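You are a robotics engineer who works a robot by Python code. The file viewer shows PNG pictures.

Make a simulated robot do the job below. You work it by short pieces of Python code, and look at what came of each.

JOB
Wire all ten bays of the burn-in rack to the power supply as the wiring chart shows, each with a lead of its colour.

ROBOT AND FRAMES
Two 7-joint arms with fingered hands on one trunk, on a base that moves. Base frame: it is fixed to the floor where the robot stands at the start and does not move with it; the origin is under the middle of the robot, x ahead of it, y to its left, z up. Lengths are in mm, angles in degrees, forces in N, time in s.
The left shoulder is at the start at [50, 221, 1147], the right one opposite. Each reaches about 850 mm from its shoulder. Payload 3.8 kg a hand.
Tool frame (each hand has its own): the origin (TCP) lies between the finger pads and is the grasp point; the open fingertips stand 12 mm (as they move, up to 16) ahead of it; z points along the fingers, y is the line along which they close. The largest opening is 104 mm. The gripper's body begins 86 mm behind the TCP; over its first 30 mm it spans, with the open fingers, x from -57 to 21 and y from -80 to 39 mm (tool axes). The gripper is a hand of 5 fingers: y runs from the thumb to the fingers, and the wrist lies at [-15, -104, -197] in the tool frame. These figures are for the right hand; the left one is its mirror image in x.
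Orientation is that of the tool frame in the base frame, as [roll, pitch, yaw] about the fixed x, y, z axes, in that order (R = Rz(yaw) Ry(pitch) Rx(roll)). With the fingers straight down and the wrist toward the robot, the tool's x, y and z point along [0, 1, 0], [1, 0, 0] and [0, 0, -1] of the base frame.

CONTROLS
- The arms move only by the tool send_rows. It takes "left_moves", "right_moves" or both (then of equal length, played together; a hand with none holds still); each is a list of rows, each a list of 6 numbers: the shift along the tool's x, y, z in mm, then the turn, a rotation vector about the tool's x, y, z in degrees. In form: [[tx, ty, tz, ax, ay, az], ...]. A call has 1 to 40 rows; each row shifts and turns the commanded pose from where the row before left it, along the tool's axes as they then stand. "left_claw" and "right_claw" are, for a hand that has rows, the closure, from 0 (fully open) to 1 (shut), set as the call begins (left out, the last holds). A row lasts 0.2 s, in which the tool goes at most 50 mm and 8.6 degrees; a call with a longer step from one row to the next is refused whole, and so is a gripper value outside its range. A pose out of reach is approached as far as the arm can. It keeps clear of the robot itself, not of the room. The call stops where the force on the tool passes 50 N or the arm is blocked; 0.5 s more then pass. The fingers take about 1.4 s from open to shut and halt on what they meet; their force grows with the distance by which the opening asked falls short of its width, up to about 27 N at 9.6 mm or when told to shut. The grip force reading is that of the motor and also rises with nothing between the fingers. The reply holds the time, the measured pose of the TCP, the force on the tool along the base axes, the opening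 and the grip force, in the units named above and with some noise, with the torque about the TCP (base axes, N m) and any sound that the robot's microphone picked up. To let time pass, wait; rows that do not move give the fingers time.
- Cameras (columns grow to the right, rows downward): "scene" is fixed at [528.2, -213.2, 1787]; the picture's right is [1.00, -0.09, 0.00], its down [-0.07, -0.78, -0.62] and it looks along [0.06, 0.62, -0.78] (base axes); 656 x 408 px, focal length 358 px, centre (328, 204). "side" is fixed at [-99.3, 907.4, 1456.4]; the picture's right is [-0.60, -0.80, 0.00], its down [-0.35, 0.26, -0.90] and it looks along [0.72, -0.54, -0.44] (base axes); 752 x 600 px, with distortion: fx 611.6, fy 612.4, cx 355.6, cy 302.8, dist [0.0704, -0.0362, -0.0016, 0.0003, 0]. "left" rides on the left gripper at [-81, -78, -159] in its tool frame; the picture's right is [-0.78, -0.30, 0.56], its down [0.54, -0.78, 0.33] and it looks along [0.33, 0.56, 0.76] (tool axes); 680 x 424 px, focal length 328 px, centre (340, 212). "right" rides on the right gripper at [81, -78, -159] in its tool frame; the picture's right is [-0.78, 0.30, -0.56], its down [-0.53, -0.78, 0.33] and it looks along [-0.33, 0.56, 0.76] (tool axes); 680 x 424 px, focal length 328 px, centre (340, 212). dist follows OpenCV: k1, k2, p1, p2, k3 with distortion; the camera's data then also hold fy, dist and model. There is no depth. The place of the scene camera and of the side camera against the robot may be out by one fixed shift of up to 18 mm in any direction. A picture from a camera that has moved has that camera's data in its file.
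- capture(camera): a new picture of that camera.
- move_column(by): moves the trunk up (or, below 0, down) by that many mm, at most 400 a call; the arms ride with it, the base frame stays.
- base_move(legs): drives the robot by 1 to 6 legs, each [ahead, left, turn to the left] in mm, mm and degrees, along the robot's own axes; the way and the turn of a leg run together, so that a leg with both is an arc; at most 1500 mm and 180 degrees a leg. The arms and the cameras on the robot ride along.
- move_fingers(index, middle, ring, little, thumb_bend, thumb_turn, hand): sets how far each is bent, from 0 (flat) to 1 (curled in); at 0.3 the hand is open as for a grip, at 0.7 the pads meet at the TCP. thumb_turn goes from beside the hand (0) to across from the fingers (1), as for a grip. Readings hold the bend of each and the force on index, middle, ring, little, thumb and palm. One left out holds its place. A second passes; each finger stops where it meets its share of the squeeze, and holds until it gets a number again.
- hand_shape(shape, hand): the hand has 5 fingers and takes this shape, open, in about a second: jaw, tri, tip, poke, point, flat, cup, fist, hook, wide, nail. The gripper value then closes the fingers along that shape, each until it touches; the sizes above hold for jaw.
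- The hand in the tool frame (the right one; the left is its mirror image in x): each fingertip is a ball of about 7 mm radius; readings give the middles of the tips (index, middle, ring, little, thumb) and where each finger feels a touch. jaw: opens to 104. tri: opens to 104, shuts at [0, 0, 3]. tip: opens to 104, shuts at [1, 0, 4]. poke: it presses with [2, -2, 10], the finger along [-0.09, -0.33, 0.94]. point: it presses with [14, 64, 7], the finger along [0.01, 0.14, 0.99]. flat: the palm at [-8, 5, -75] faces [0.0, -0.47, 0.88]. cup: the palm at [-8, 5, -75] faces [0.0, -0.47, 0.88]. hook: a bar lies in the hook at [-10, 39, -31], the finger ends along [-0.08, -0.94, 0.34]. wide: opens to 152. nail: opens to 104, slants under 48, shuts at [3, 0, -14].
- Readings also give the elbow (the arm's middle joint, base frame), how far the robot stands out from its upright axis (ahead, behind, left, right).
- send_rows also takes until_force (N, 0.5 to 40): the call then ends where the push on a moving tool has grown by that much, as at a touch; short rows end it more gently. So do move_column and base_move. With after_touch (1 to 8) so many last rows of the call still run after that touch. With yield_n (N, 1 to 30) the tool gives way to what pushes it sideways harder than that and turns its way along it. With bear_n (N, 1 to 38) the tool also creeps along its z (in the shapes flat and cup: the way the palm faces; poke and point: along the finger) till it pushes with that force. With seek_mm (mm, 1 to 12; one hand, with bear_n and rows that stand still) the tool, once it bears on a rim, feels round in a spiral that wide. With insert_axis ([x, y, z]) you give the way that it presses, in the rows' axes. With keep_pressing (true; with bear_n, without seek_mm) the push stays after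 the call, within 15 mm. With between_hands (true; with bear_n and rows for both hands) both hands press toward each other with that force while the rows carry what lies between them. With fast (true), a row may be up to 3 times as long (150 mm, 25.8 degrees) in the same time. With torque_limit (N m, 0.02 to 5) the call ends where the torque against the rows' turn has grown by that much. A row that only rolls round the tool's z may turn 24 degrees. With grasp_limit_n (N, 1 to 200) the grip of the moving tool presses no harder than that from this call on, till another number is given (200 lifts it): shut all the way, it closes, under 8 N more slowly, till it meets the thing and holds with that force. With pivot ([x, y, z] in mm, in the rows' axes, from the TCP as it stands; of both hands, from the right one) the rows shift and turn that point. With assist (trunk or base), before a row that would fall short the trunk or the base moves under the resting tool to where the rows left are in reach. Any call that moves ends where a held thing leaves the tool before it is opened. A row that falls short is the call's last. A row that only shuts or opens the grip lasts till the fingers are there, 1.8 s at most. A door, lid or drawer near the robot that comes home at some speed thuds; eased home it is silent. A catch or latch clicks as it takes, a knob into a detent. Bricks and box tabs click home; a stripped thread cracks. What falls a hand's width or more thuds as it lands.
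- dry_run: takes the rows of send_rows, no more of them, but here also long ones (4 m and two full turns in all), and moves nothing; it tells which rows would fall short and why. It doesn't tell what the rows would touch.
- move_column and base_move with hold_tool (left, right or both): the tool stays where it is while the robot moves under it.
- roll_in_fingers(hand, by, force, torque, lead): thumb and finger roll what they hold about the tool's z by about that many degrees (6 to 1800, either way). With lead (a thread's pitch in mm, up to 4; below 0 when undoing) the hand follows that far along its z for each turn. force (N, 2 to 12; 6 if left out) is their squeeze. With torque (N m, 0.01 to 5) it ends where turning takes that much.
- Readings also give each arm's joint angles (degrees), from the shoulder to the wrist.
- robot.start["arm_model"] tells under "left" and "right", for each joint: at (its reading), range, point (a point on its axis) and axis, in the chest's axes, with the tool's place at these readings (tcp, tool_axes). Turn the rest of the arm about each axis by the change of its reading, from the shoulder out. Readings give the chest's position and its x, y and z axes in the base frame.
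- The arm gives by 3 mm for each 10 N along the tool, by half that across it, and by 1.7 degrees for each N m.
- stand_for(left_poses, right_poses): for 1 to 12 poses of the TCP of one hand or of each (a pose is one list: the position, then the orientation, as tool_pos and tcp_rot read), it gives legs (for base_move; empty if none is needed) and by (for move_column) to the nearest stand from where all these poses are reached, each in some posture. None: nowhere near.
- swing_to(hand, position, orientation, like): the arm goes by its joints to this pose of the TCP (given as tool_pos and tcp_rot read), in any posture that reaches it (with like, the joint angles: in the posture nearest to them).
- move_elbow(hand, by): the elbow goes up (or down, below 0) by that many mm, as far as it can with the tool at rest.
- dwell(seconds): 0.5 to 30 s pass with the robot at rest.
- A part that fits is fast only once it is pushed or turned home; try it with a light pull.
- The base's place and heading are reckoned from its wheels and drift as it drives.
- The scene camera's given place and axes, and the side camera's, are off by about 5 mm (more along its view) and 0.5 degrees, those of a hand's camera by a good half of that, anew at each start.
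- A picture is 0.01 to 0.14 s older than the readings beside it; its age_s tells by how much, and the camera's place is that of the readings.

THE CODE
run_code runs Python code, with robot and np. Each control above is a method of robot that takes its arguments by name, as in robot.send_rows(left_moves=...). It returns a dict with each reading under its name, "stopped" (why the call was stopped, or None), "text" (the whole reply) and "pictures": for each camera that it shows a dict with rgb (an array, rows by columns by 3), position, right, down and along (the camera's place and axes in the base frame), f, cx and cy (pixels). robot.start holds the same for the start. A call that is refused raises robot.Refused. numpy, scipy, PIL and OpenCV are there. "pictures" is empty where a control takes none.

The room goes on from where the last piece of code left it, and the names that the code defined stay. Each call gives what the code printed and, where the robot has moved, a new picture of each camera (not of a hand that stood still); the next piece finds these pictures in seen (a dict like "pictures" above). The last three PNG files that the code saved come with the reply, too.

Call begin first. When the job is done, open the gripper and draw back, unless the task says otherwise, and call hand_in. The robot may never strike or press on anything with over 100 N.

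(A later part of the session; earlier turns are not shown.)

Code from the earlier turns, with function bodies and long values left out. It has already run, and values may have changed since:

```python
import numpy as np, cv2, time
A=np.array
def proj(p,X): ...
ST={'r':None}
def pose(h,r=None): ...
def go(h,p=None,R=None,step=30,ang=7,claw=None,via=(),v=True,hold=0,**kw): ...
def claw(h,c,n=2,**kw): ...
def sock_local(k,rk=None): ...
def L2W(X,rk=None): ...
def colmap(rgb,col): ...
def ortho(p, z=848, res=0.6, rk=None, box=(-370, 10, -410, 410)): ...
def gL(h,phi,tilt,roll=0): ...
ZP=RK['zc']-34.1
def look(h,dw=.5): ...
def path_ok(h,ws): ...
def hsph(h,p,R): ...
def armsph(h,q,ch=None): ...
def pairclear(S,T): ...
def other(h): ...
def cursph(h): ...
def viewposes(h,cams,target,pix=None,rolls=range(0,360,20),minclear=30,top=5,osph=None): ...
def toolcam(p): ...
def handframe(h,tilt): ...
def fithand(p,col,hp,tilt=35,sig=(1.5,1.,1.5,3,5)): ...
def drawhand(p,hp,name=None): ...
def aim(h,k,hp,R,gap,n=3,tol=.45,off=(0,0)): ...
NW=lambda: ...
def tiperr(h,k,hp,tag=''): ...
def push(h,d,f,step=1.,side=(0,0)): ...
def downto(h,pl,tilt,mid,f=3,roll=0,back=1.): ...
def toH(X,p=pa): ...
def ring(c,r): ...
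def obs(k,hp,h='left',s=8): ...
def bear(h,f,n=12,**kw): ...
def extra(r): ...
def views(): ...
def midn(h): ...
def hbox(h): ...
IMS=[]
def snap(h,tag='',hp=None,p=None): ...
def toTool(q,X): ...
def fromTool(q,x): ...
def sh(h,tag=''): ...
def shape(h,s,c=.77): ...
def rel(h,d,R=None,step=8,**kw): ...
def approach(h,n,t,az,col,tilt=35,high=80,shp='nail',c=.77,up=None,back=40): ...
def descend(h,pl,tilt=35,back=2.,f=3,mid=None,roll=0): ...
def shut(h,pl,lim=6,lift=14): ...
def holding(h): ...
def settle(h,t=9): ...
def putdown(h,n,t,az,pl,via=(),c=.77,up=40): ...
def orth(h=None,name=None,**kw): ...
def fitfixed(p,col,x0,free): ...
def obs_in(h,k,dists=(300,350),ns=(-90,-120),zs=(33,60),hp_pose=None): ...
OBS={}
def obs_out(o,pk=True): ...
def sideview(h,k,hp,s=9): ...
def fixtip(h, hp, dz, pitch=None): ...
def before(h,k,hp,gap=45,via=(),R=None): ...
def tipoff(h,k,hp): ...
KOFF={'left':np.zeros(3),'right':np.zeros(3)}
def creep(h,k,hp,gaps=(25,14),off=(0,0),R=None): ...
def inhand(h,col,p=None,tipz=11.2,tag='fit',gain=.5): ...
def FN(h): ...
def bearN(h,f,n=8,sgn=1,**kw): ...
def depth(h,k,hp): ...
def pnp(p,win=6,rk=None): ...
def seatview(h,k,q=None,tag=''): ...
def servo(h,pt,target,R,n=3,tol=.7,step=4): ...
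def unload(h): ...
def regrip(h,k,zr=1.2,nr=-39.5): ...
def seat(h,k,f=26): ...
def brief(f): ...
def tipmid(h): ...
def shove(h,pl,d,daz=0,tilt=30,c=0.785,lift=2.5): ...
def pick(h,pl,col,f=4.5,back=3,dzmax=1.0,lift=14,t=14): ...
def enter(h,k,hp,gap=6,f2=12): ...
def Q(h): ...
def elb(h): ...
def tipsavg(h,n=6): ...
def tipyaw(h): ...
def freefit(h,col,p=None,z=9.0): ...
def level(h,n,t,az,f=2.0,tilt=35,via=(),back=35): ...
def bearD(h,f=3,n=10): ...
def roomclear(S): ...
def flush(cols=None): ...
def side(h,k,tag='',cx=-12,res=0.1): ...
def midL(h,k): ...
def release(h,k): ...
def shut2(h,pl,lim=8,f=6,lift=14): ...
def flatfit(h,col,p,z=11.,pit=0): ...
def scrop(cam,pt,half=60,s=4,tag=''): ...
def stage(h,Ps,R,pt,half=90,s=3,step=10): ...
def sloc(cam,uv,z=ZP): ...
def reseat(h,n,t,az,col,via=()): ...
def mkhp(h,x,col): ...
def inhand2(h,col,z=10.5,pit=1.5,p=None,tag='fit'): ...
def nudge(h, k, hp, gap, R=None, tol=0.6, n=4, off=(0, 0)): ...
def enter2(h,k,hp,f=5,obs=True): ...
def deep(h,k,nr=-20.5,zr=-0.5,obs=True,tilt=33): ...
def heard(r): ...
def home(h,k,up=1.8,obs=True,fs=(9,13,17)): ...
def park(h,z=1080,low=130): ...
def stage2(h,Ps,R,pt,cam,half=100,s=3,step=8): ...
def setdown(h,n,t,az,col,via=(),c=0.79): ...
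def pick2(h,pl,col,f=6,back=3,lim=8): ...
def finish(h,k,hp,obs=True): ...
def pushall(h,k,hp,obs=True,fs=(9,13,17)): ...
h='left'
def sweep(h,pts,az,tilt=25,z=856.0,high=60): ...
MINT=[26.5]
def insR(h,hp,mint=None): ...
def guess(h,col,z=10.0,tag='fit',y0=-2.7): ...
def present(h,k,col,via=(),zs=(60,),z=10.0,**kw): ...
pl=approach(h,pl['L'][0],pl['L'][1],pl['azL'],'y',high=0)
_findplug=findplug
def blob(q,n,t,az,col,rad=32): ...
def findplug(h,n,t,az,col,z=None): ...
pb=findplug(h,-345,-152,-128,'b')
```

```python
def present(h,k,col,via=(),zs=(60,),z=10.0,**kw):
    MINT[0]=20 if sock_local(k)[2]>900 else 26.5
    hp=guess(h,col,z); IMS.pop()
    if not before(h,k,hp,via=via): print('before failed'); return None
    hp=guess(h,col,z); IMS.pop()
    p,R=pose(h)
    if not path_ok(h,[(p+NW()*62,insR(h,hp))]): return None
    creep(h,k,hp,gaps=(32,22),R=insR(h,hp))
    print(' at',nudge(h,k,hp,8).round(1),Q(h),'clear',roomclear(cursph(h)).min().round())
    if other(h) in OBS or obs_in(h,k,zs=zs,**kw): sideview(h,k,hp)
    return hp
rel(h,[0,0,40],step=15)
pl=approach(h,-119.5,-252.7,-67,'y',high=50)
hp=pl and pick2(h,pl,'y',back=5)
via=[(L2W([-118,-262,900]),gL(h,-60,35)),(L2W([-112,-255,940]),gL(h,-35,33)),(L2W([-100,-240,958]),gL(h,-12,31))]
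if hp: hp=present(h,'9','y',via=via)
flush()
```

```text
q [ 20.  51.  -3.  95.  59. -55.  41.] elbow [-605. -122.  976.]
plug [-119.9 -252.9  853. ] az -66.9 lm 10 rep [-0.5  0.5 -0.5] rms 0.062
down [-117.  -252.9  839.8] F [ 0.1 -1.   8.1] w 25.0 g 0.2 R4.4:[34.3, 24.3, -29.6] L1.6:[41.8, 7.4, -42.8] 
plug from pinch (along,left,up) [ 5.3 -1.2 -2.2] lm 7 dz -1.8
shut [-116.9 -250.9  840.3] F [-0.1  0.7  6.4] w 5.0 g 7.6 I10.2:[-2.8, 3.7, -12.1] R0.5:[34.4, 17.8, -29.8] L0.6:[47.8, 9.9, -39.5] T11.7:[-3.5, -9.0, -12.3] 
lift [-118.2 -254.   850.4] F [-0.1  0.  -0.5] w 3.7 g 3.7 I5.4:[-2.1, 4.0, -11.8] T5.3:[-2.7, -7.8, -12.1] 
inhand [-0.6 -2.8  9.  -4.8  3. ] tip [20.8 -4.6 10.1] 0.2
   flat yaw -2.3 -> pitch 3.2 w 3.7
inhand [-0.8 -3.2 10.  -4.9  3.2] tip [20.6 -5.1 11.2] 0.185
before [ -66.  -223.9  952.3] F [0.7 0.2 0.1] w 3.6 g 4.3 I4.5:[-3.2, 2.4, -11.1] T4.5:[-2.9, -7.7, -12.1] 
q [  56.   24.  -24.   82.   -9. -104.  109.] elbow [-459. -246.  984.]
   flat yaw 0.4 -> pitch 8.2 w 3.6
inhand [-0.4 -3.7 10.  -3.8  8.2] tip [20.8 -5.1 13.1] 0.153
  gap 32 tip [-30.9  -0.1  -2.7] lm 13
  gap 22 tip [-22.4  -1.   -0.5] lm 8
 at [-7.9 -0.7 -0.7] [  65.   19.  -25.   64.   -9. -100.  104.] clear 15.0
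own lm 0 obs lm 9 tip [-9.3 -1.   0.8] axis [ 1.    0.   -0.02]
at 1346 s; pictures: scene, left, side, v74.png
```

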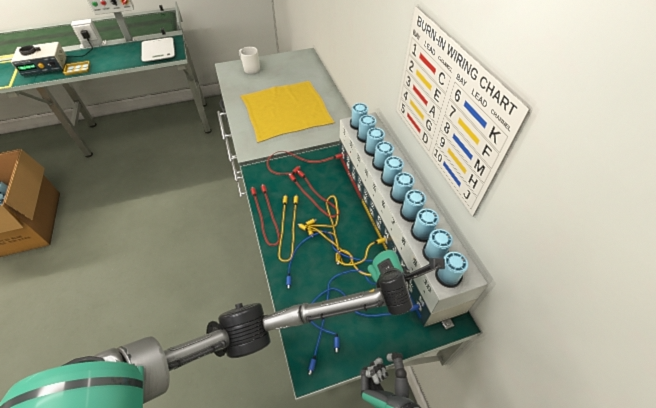

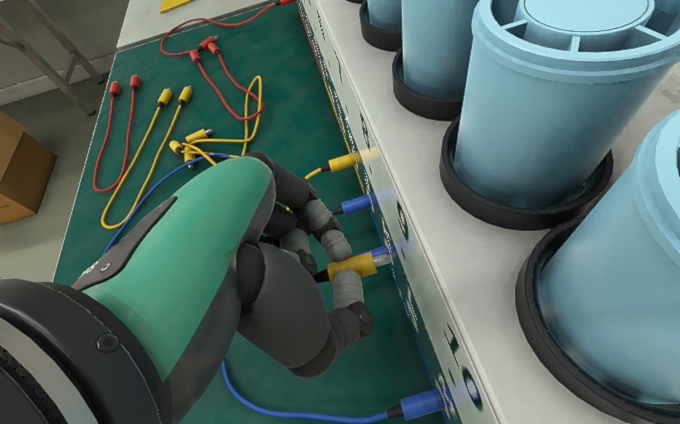

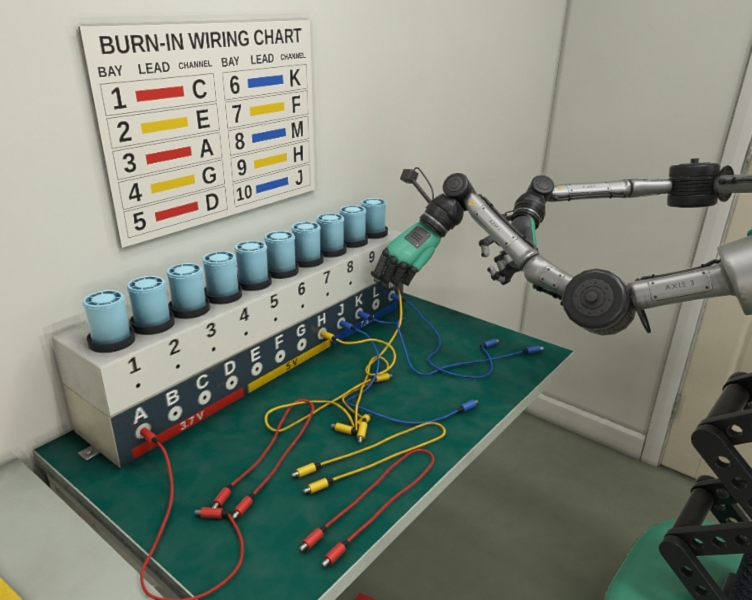

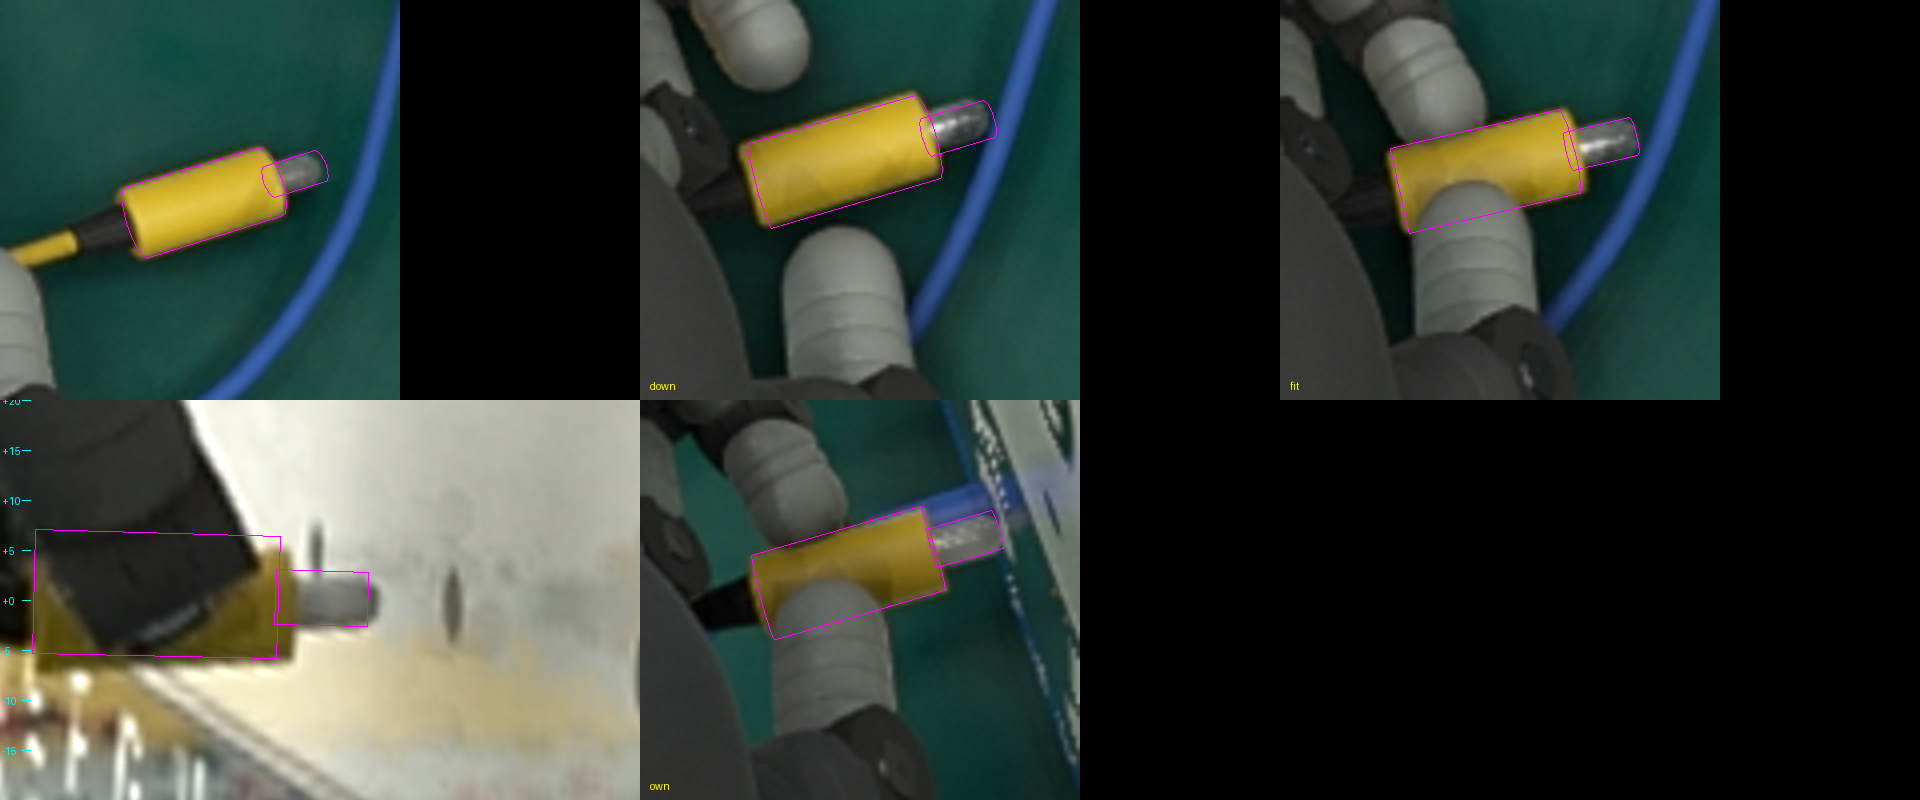

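```python
def setz(h,k,hp,dz,dt=None):
    # the side view says that the pin is dz above the hole
    d=depth(h,k,hp); KOFF[h]=KOFF[h]+A([0,0 if dt is None else dt-d[1],dz-d[2]])
setz(h,'9',hp,0.2-0.5,-1.0)
d=enter2(h,'9',hp)
if d[0]>1.5:
    bearN(h,8.5,n=7,grasp_limit_n=22); sh(h,'b8'); print(depth(h,'9',hp).round(1)); side(h,'9','b8'); snap(h,'b8',hp)
flush()
```

```text
at [-2.4 -0.7  0.4]
mouth [ -21.8 -224.   953.1] F [-1.5  0.2  0.3] w 3.4 g 3.8 I4.9:[-2.5, 2.7, -9.2] T4.2:[-2.6, -7.4, -10.1] 
 depth [ 0.6 -0.2  0.1]
b5 [ -19.9 -224.9  952.3] F [-3.1 -1.6 -0.3] w 2.3 g 12.1 I11.7:[-0.5, 3.6, -9.0] T11.5:[-3.3, -7.9, -9.7] 
 depth [ 2.6 -1.2 -0.7]
b8 [ -17.8 -225.6  952.5] F [-4.9 -0.5 -0.3] w 1.8 g 21.9 I21.4:[-1.9, 3.5, -8.6] T20.8:[-2.4, -7.0, -8.9] 
[ 4.6 -2.  -0.5]
at 1354 s; pictures: scene, left, side, v75.png
```

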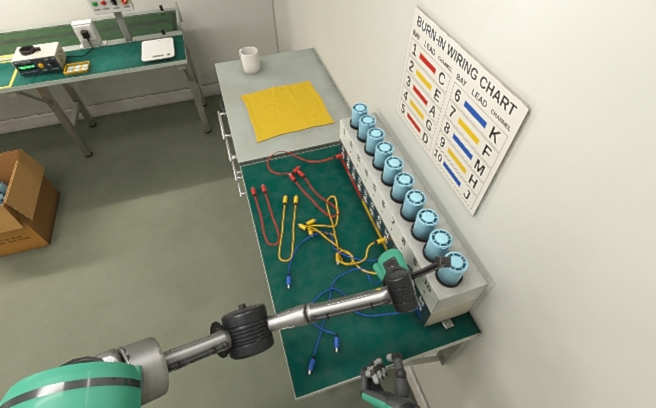

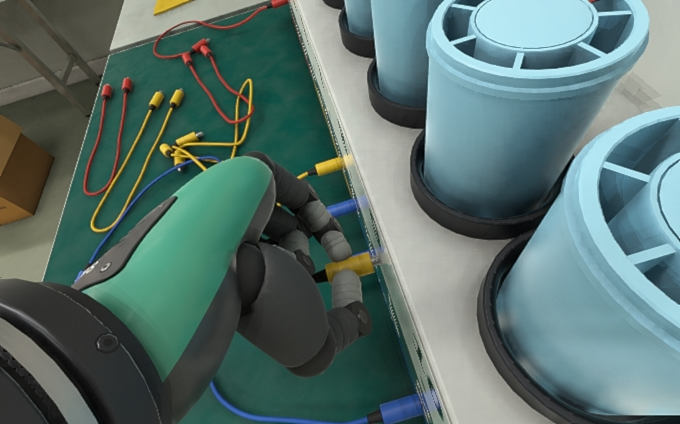

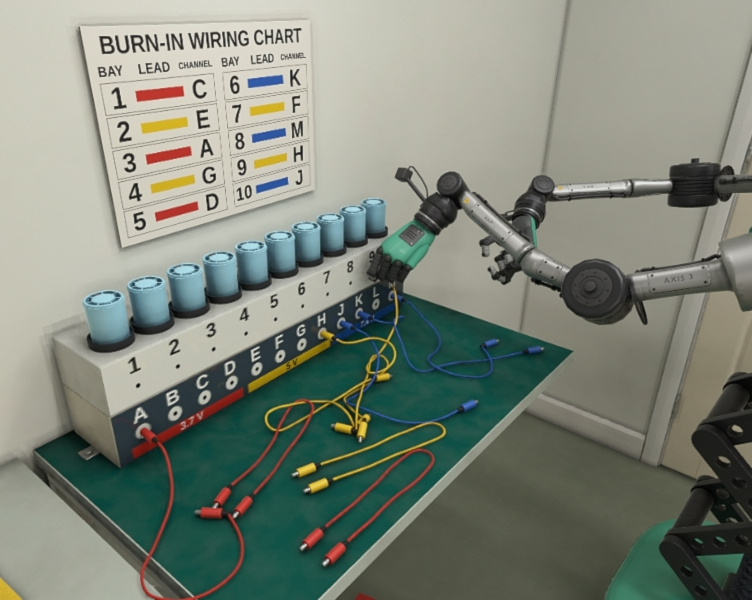

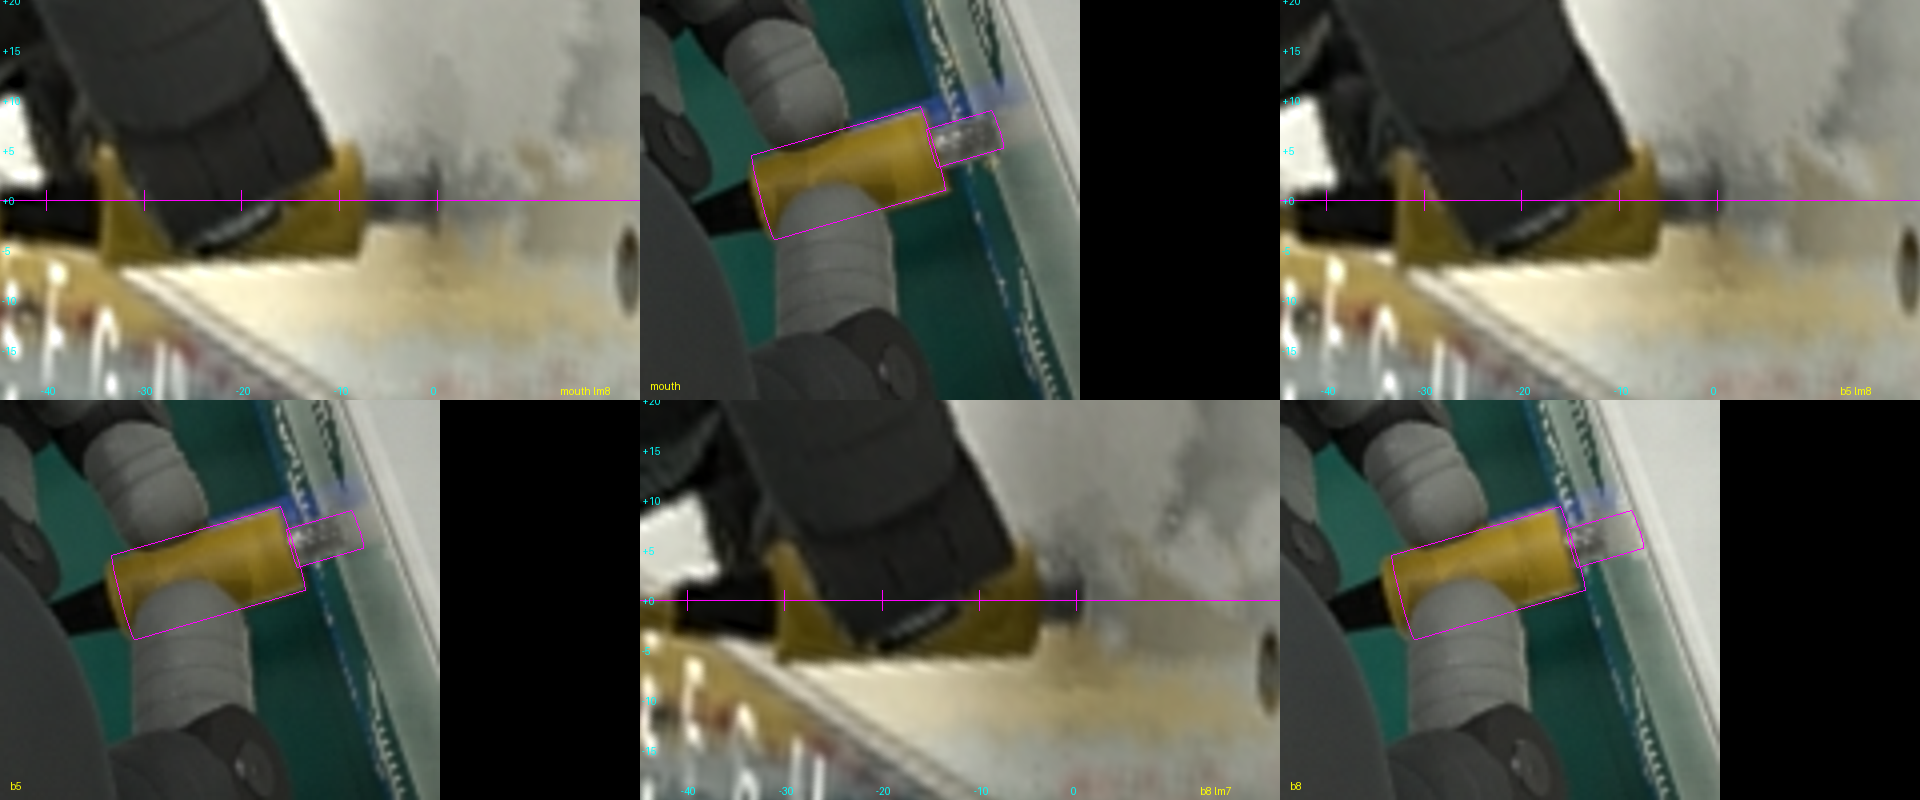

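```python
deep(h,'9',nr=-20.5,zr=-0.8)
flush()
```

```text
deep kin [-19.8   0.4  -0.5] cam [-21.6  -0.7   0.4] lm 5
at 1359 s; pictures: scene, left, side, v76.png
```

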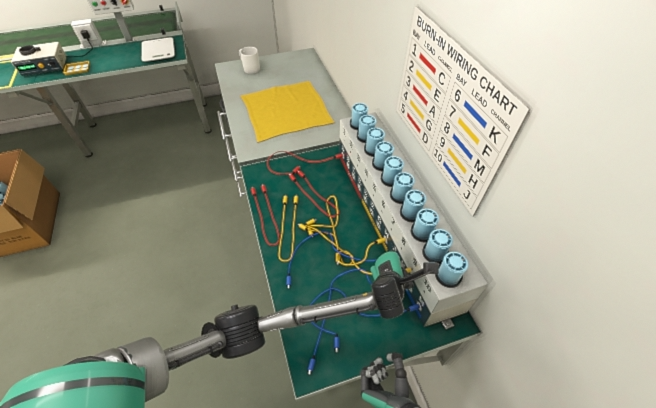

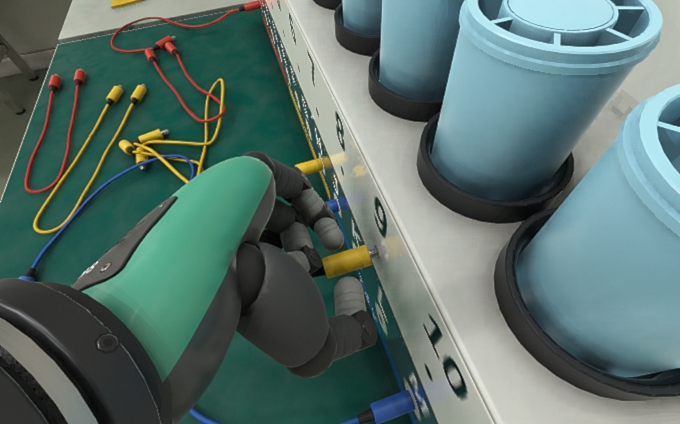

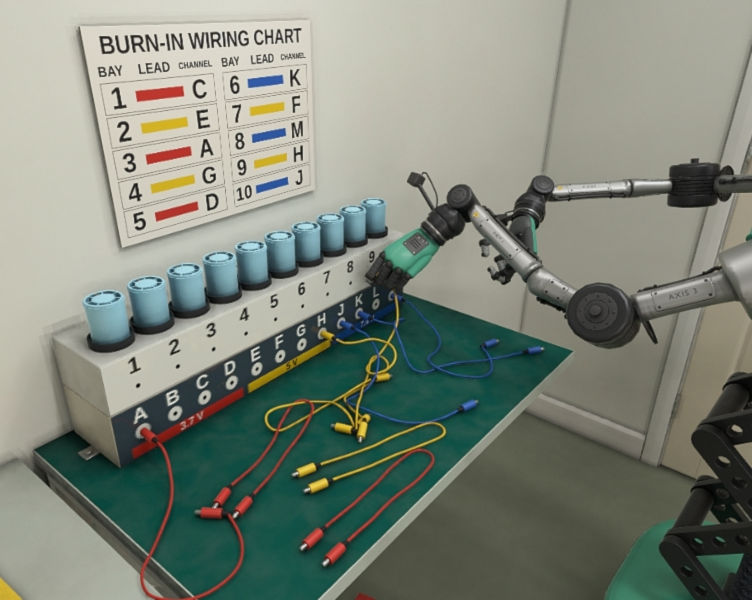

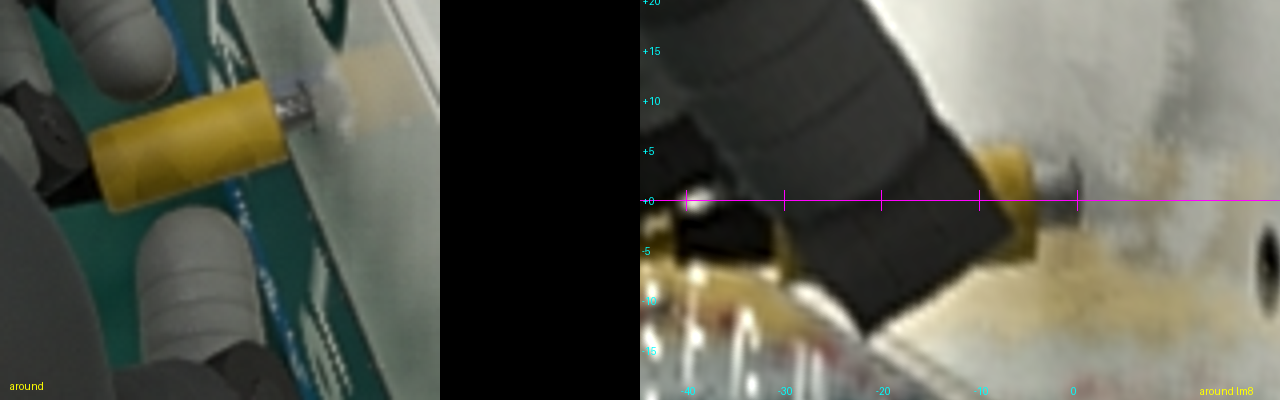

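```python
def home(h,k,up=1.8,obs=True,fs=(9,13,17)):
    claw(h,1,8,grasp_limit_n=10); sh(h,'shut')
    if not holding(h): return False
    rel(h,[0.5,0,up],step=1,hold=1); print(' mid',midL(h,k))
    got=False
    for f in fs:
        r=bearN(h,f,n=7,grasp_limit_n=24); sh(h,'b%d'%f); m=midL(h,k); print(' mid',m)
        if heard(r):
            got=True
            if FN(h)[0]>-12: bearN(h,14,n=6); sh(h,'firm'); print(' mid',midL(h,k))
            break
        if not holding(h) or m[0]>-8: break
    if got:
        release(h,k)
        if obs: side(h,k,'free')
    else:
        snap(h,'pushed')
        if obs: side(h,k,'pushed')
    return got
print(home(h,'9',up=1.5))
flush()
```

```text
shut [ -14.1 -225.5  948.2] F [-0.2  1.4  0. ] w 7.2 g 9.8 I8.2:[-2.5, 4.2, -14.0] T6.6:[-2.3, -5.8, -14.7] 
 mid [-20.7  -0.2   0.5]
b9 [ -14.2 -226.   950.3] F [-7.8  2.2 -0.9] w 6.2 g 24.1 I21.6:[-4.2, 5.1, -11.7] T19.7:[-2.7, -6.3, -11.8] 
 mid [-20.    0.3   1.4]
b13 [ -12.4 -225.   950.1] F [-12.4   0.7  -1.6] w 6.3 g 24.2 I21.9:[-3.7, 5.3, -12.2] T21.0:[-3.0, -5.7, -12.9] 
 mid [-18.3   1.2   1.1]
   >> ['heard: snap']
b17 [  -8.4 -225.8  950.3] F [-14.2  -0.8  -1.6] w 6.3 g 24.5 I21.9:[-3.7, 5.2, -11.8] T22.4:[-2.8, -6.5, -13.1] 
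 mid [-14.2   0.5   1.4]
True
at 1374 s; pictures: scene, left, side, v77.png
```

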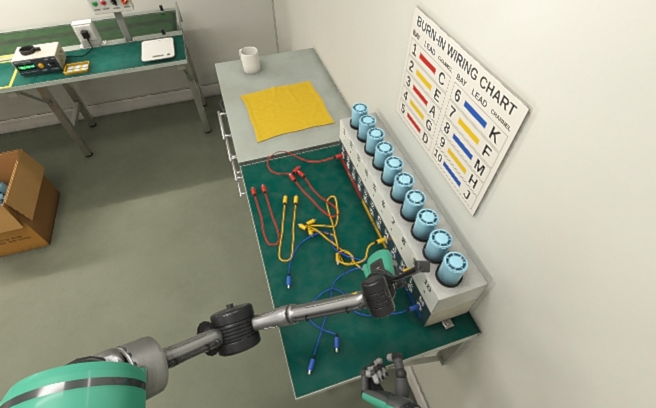

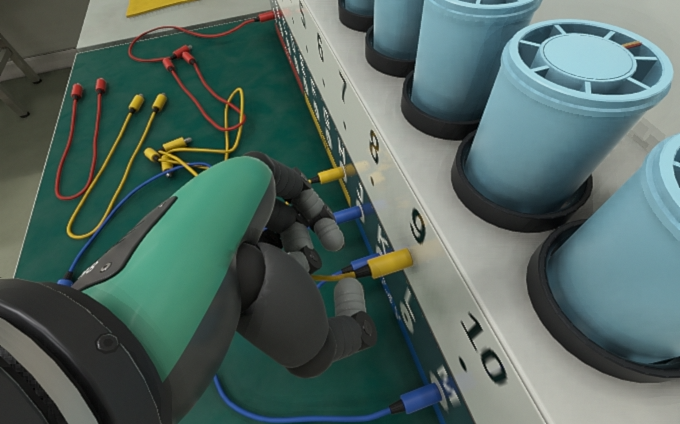

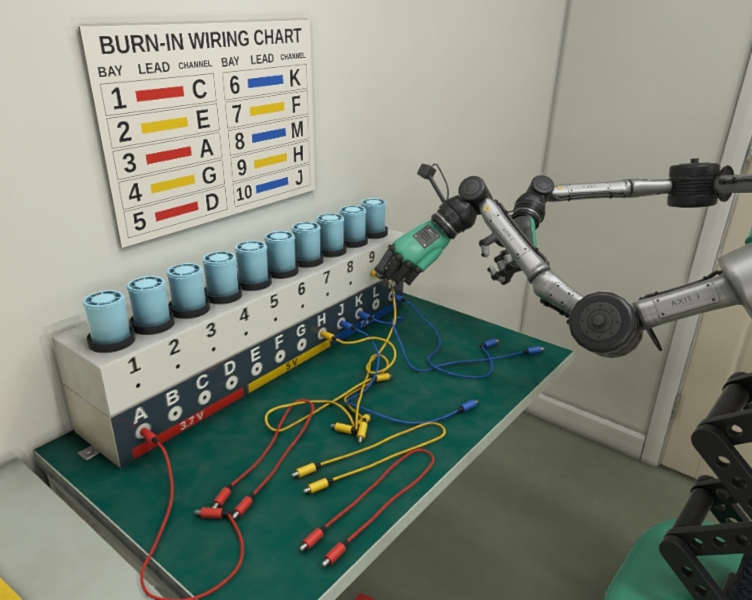

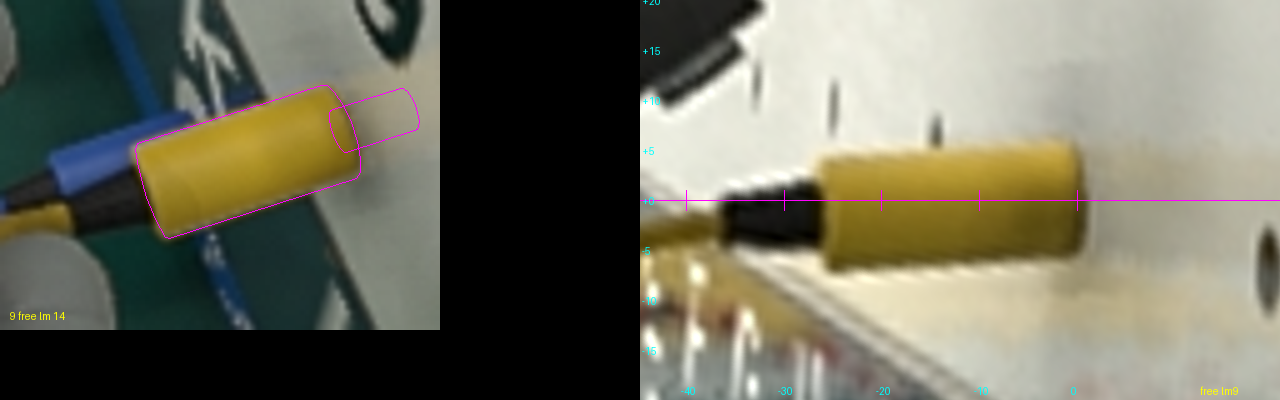

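```python
rel(h,[-60,0,25],step=15)
rel('right',[0,0,45],step=15)
pl=approach(h,-228,-310,-100,'b',high=70)
print(pairclear(cursph(h),cursph('right')))
flush()
```

```text
q [ 15.  42.  10.  98.  78. -75.   3.] elbow [-620. -150.  940.]
plug [-230.2 -308.5  853. ] az -108.4 lm 5 rep [ 0.2  0.2 -2. ] rms 0.058
146.58617262738736
at 1383 s; pictures: scene, right, left, side, v78.png
```

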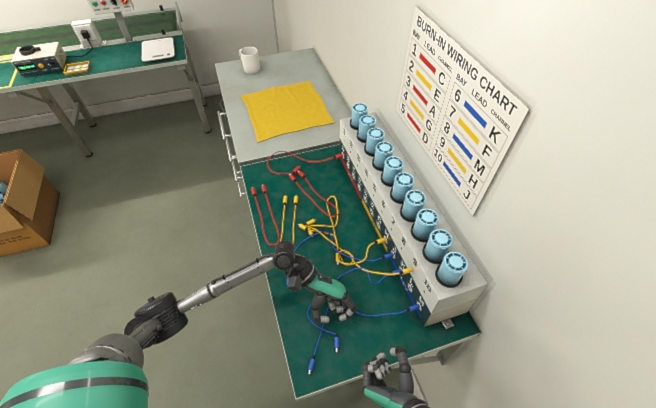

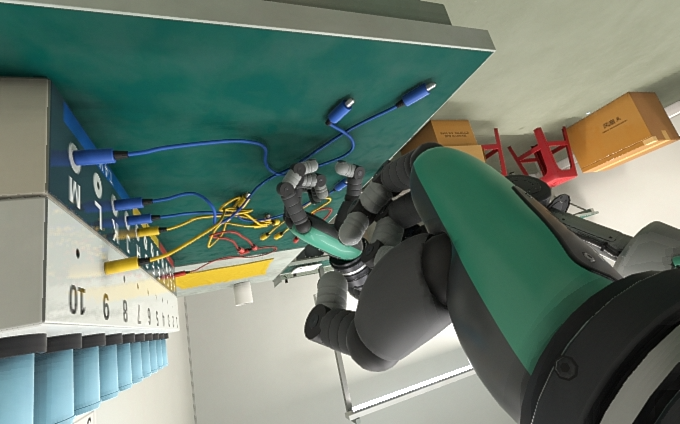

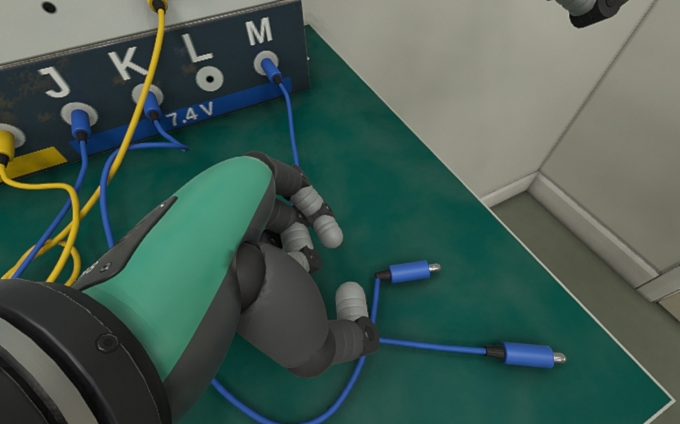

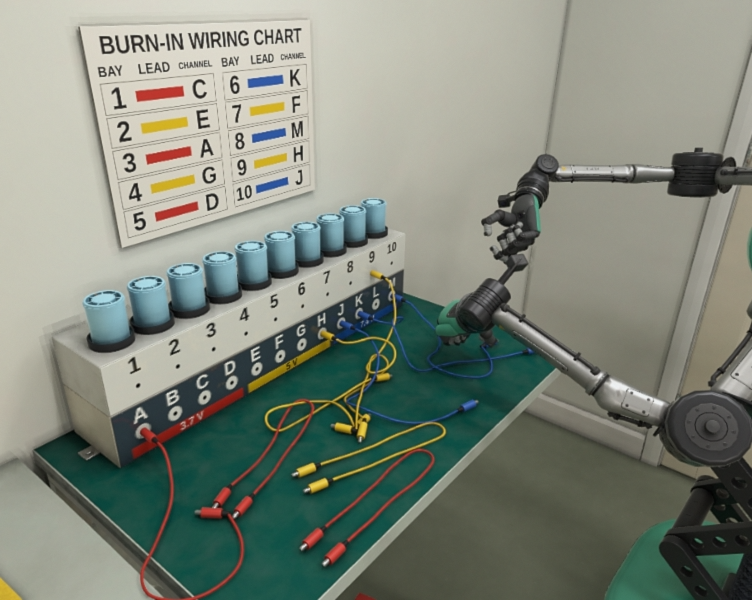

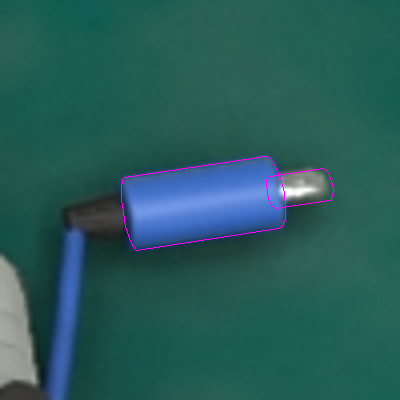

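```python
def pick2(h,pl,col,f=6,back=4,lim=6):
    descend(h,pl,f=f,back=back)
    c=handframe(h,35).T@(pl['ct']-midn(h))
    if c[2]<-5 or abs(c[1])>5:
        print('NOT DOWN / off centre',c.round(1)); return None
    if not shut2(h,pl,lim=lim,f=4):
        print('NOT HOLDING'); return None
    IMS.pop(); IMS.pop()
    return guess(h,col)
hp=pick2(h,pl,'b')
via=[(L2W([-225,-295,890]),gL(h,-100,35)),(L2W([-200,-240,930]),gL(h,-65,34)),(L2W([-140,-180,960]),gL(h,-20,32))]
if hp: hp=present(h,'8','b',via=via)
flush()
```

```text
down [-228.7 -310.7  841.7] F [ 0.4 -1.9  6.8] w 23.9 g 0.0 R5.8:[35.0, 25.3, -28.9] L0.5:[48.3, 16.1, -39.0] 
plug from pinch (along,left,up) [ 5.3 -0.8 -3.1] lm 0 dz 0.6
shut [-229.6 -309.6  838.7] F [ 1.1 -0.3  3.4] w 6.3 g 6.1 I5.8:[-2.7, 3.7, -12.2] R0.7:[34.2, 18.4, -30.1] L0.6:[47.8, 9.3, -39.7] T5.1:[-1.7, -7.5, -14.0] 
lift [-230.  -310.6  852.8] F [ 1.  -0.3 -0.5] w 5.5 g 2.8 I2.7:[-1.5, 4.6, -12.5] T2.8:[-0.8, -7.0, -12.9] 
   flat yaw -2.4 -> pitch 3.1 w 5.5
inhand [-0.7 -3.  10.  -4.7  3.1] tip [20.7 -4.8 11.2] 0.141
   flat yaw -2.3 -> pitch 3.1 w 5.5
inhand [-0.7 -3.1 10.  -4.6  3.1] tip [20.7 -4.8 11.2] 0.14
before [ -65.4 -159.1  953.7] F [-0.4 -0.2 -0.9] w 5.4 g 2.8 I2.4:[-2.2, 4.2, -12.1] T2.5:[-0.8, -6.4, -12.9] 
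q [ 53.  26. -15.  80. -11. -98. 102.] elbow [-466. -231.  979.]
   flat yaw -4.1 -> pitch 0.0 w 5.4
inhand [-0.7 -3.6 10.  -4.1  0. ] tip [20.7 -5.1 10. ] 0.184
  gap 32 tip [-33.2  -0.4   0.2] lm 17
  gap 22 tip [-21.8   0.3  -0.2] lm 17
 at [-7.9 -0.1 -0. ] [ 58.  24. -17.  70. -11. -90. 104.] clear 13.0
own lm 9 obs lm 7 tip [-8.4 -0.9  1.5] axis [ 1.   -0.   -0.02]
at 1410 s; pictures: scene, left, side, v79.png
```

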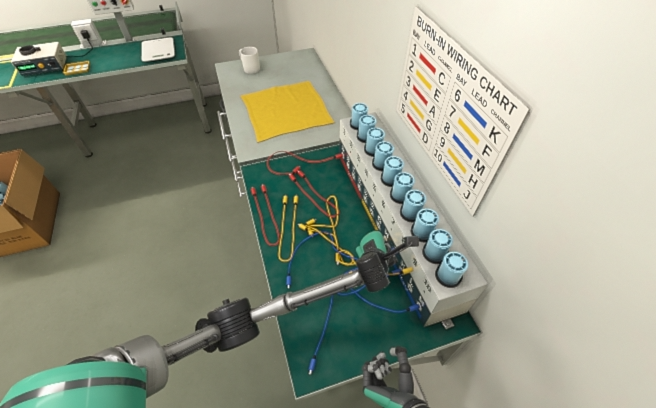

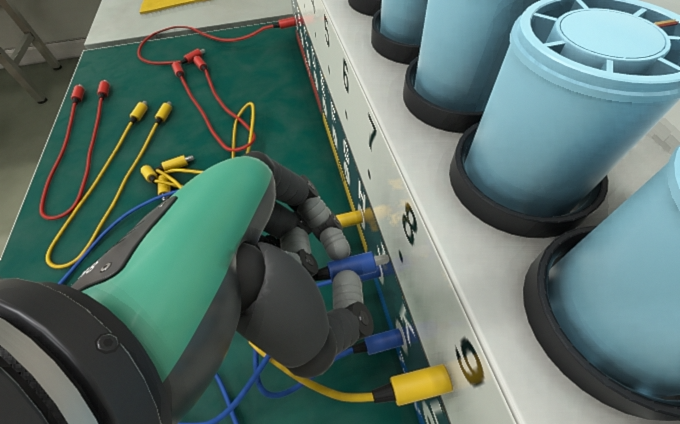

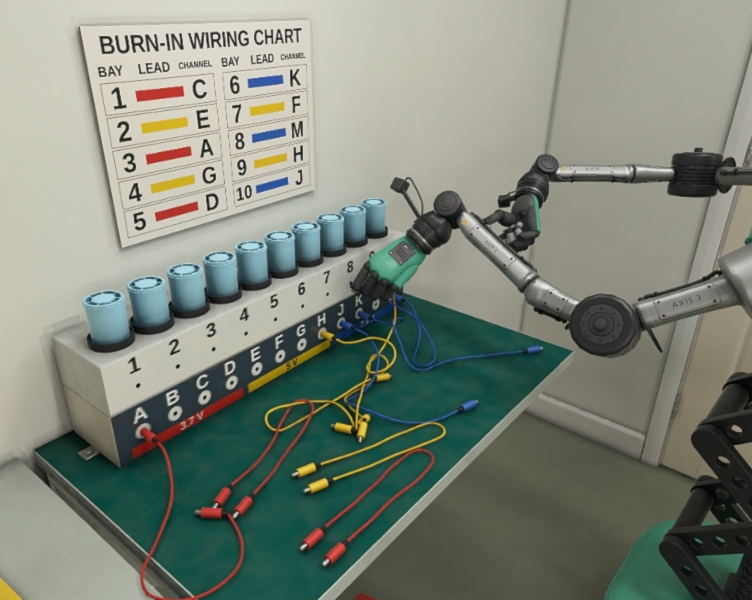

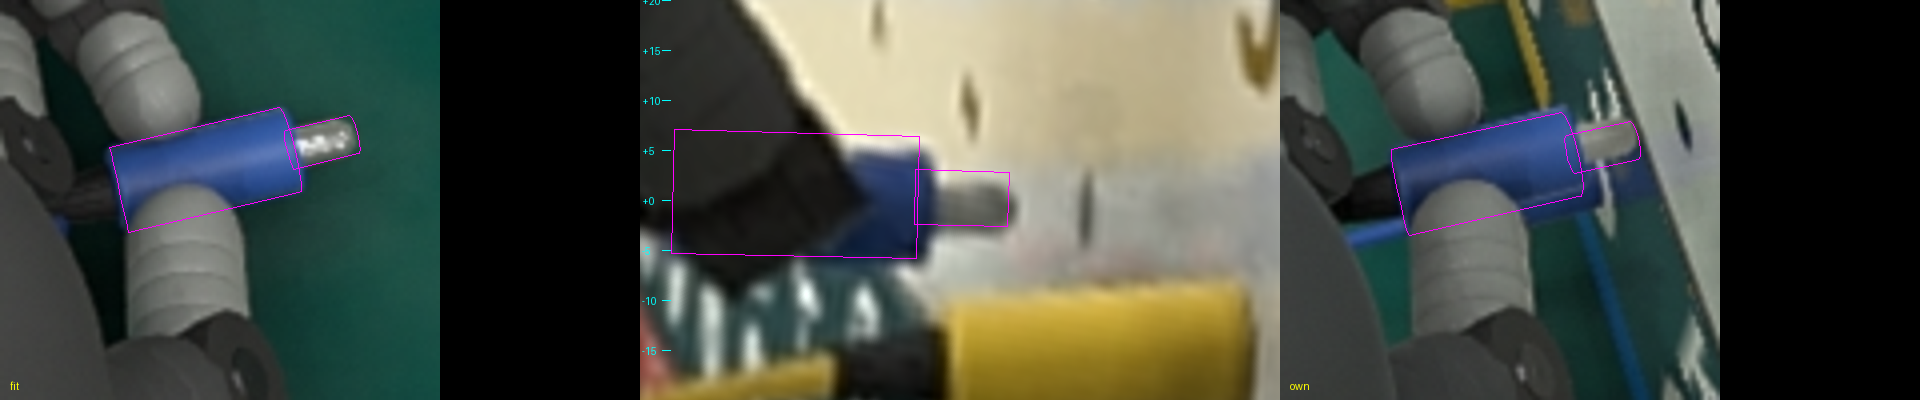

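```python
def insert(h,k,hp,dz,dt=None,obs=True):
    setz(h,k,hp,dz,dt)
    d=enter2(h,k,hp,obs=obs)
    if d[0]<1.2: return False
    keep=IMS[-2:] if obs else IMS[-1:]; IMS.clear(); IMS.extend(keep)
    if ST['r'][h+'_width']>=3.8:
        got=pushall(h,k,hp,obs)
        if got:
            IMS.pop(); release(h,k)
            if obs: side(h,k,'free')
            return True
        if not holding(h): return False
    else:
        bearN(h,8.5,n=8,grasp_limit_n=22); sh(h,'b8'); print(depth(h,k,hp).round(1))
    print('-- regrip'); deep(h,k,nr=-20,zr=-0.5,obs=obs); return False
print(insert(h,'8',hp,0.0,-0.3))
flush()
```

```text
at [-3.4 -0.5  0.2]
mouth [ -18.9 -159.4  952.9] F [-2.1  0.9  0.1] w 6.2 g 3.3 I2.4:[-1.5, 3.6, -11.7] T2.6:[-2.1, -6.9, -12.2] 
 depth [ 1.4 -0.1 -0.8]
b5 [ -16.8 -160.   954.1] F [-3.7  1.  -0.6] w 5.3 g 12.1 I9.8:[-0.5, 3.7, -9.5] T9.7:[-2.4, -6.3, -9.6] 
 depth [ 3.5 -0.6  0.4]
b9 [ -14.  -159.8  953.8] F [-6.2 -0.4 -0.6] w 4.2 g 24.4 I21.9:[-1.9, 4.4, -8.8] T20.3:[-2.9, -7.2, -8.8] 
 depth [ 6.3 -0.5  0.1]
b13 [ -11.4 -160.3  952.9] F [-7.7  0.1  0.2] w 4.1 g 24.3 I21.0:[-1.5, 3.7, -9.4] T20.9:[-2.0, -6.6, -10.1] 
 depth [ 8.8 -1.  -0.8]
   >> ['heard: snap']
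b17 [  -9.  -161.   952.7] F [-17.5  -4.   -1. ] w 4.1 g 24.1 I22.3:[-1.9, 4.5, -9.6] T24.8:[-2.3, -7.2, -10.4] 
 depth [11.3 -1.5 -1. ]
True
at 1425 s; pictures: scene, left, side, v80.png
```

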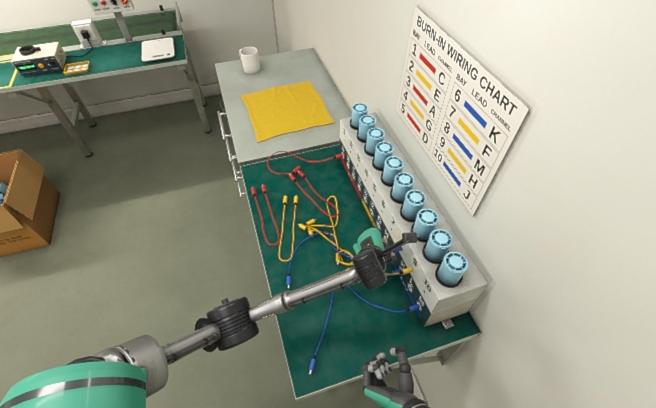

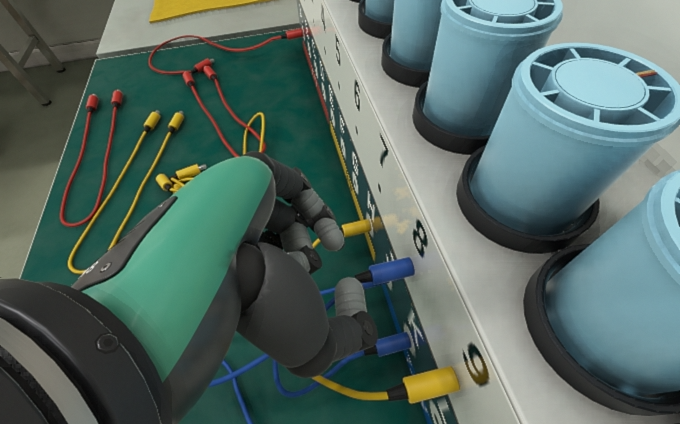

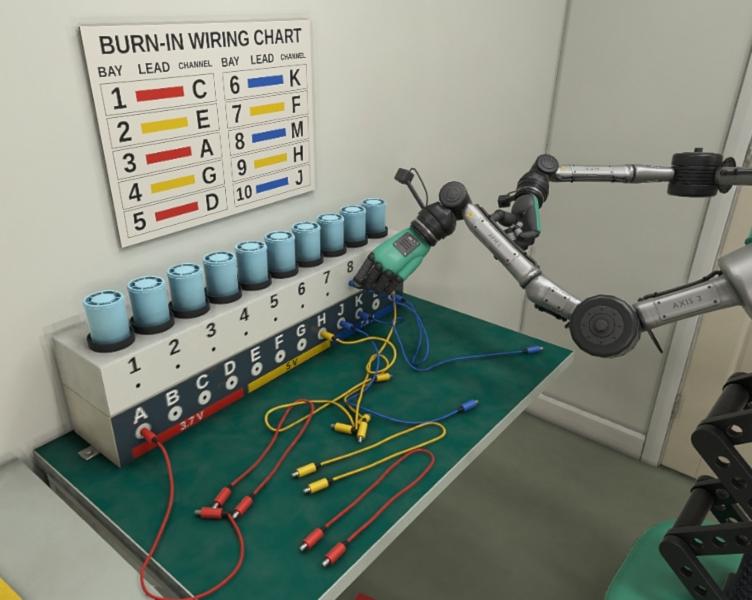

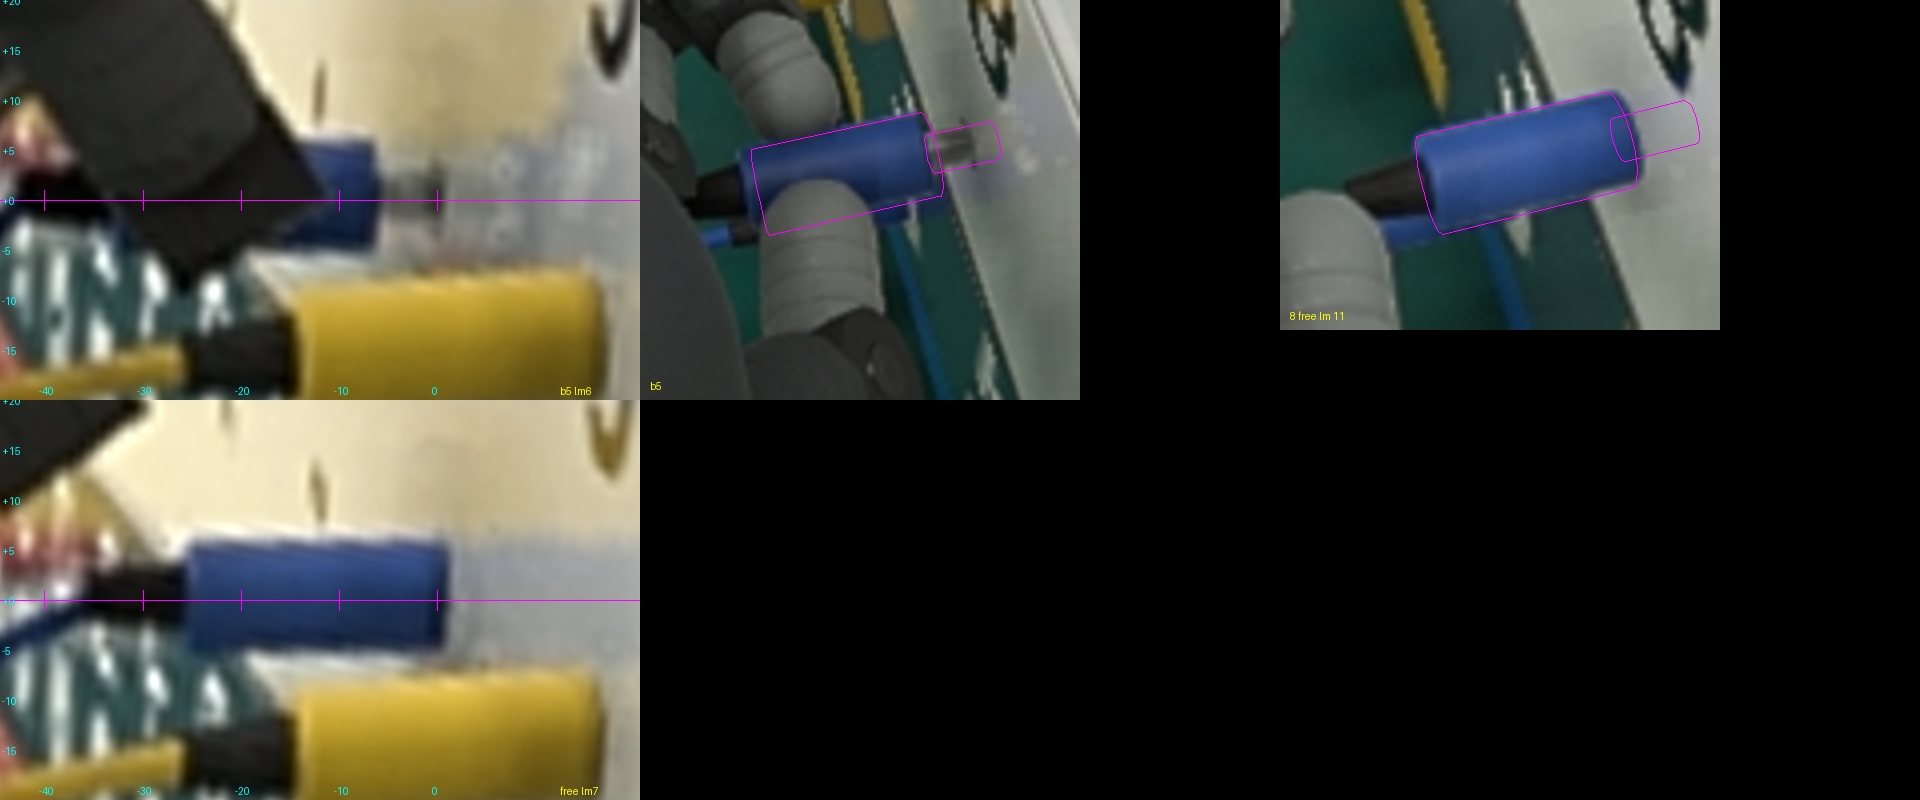

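```python
rel(h,[-60,0,25],step=15)
R=gL(h,-80,35); P=L2W([-160,95,925])
ws=[(L2W([-190,0,1000]),gL(h,-50,35)),(P,R)]
if path_ok(h,ws):
    go(h,*ws[-1],via=ws[:-1],step=25,v=False)
    q=pnp(look(h)); print(q['n'],Q(h))
    ortho(q,z=851,res=0.3,box=(-290,0,-230,130)).save('t2.png')
```

```text
left hand would fall short: row 5 (row 5: the arm is stretched; short by 38.0 mm and 10.0 degrees; no clear posture reaches the last pose from here; it does with the base 71.0 mm ahead and 71.0 to the left and the trunk moved by -150.0; it does with the tool turned by [27.0, -6.0, 12.0] degrees about the base axes; with assist the robot looks for a place from which the rows are in reach)
left fingertips at the last pose, as now bent (base frame): [[550.0, 531.0, 939.0], [519.0, 547.0, 959.0], [508.0, 562.0, 958.0], [501.0, 572.0, 956.0], [518.0, 516.0, 939.0]]
at 1426 s; pictures: scene, left, side
```

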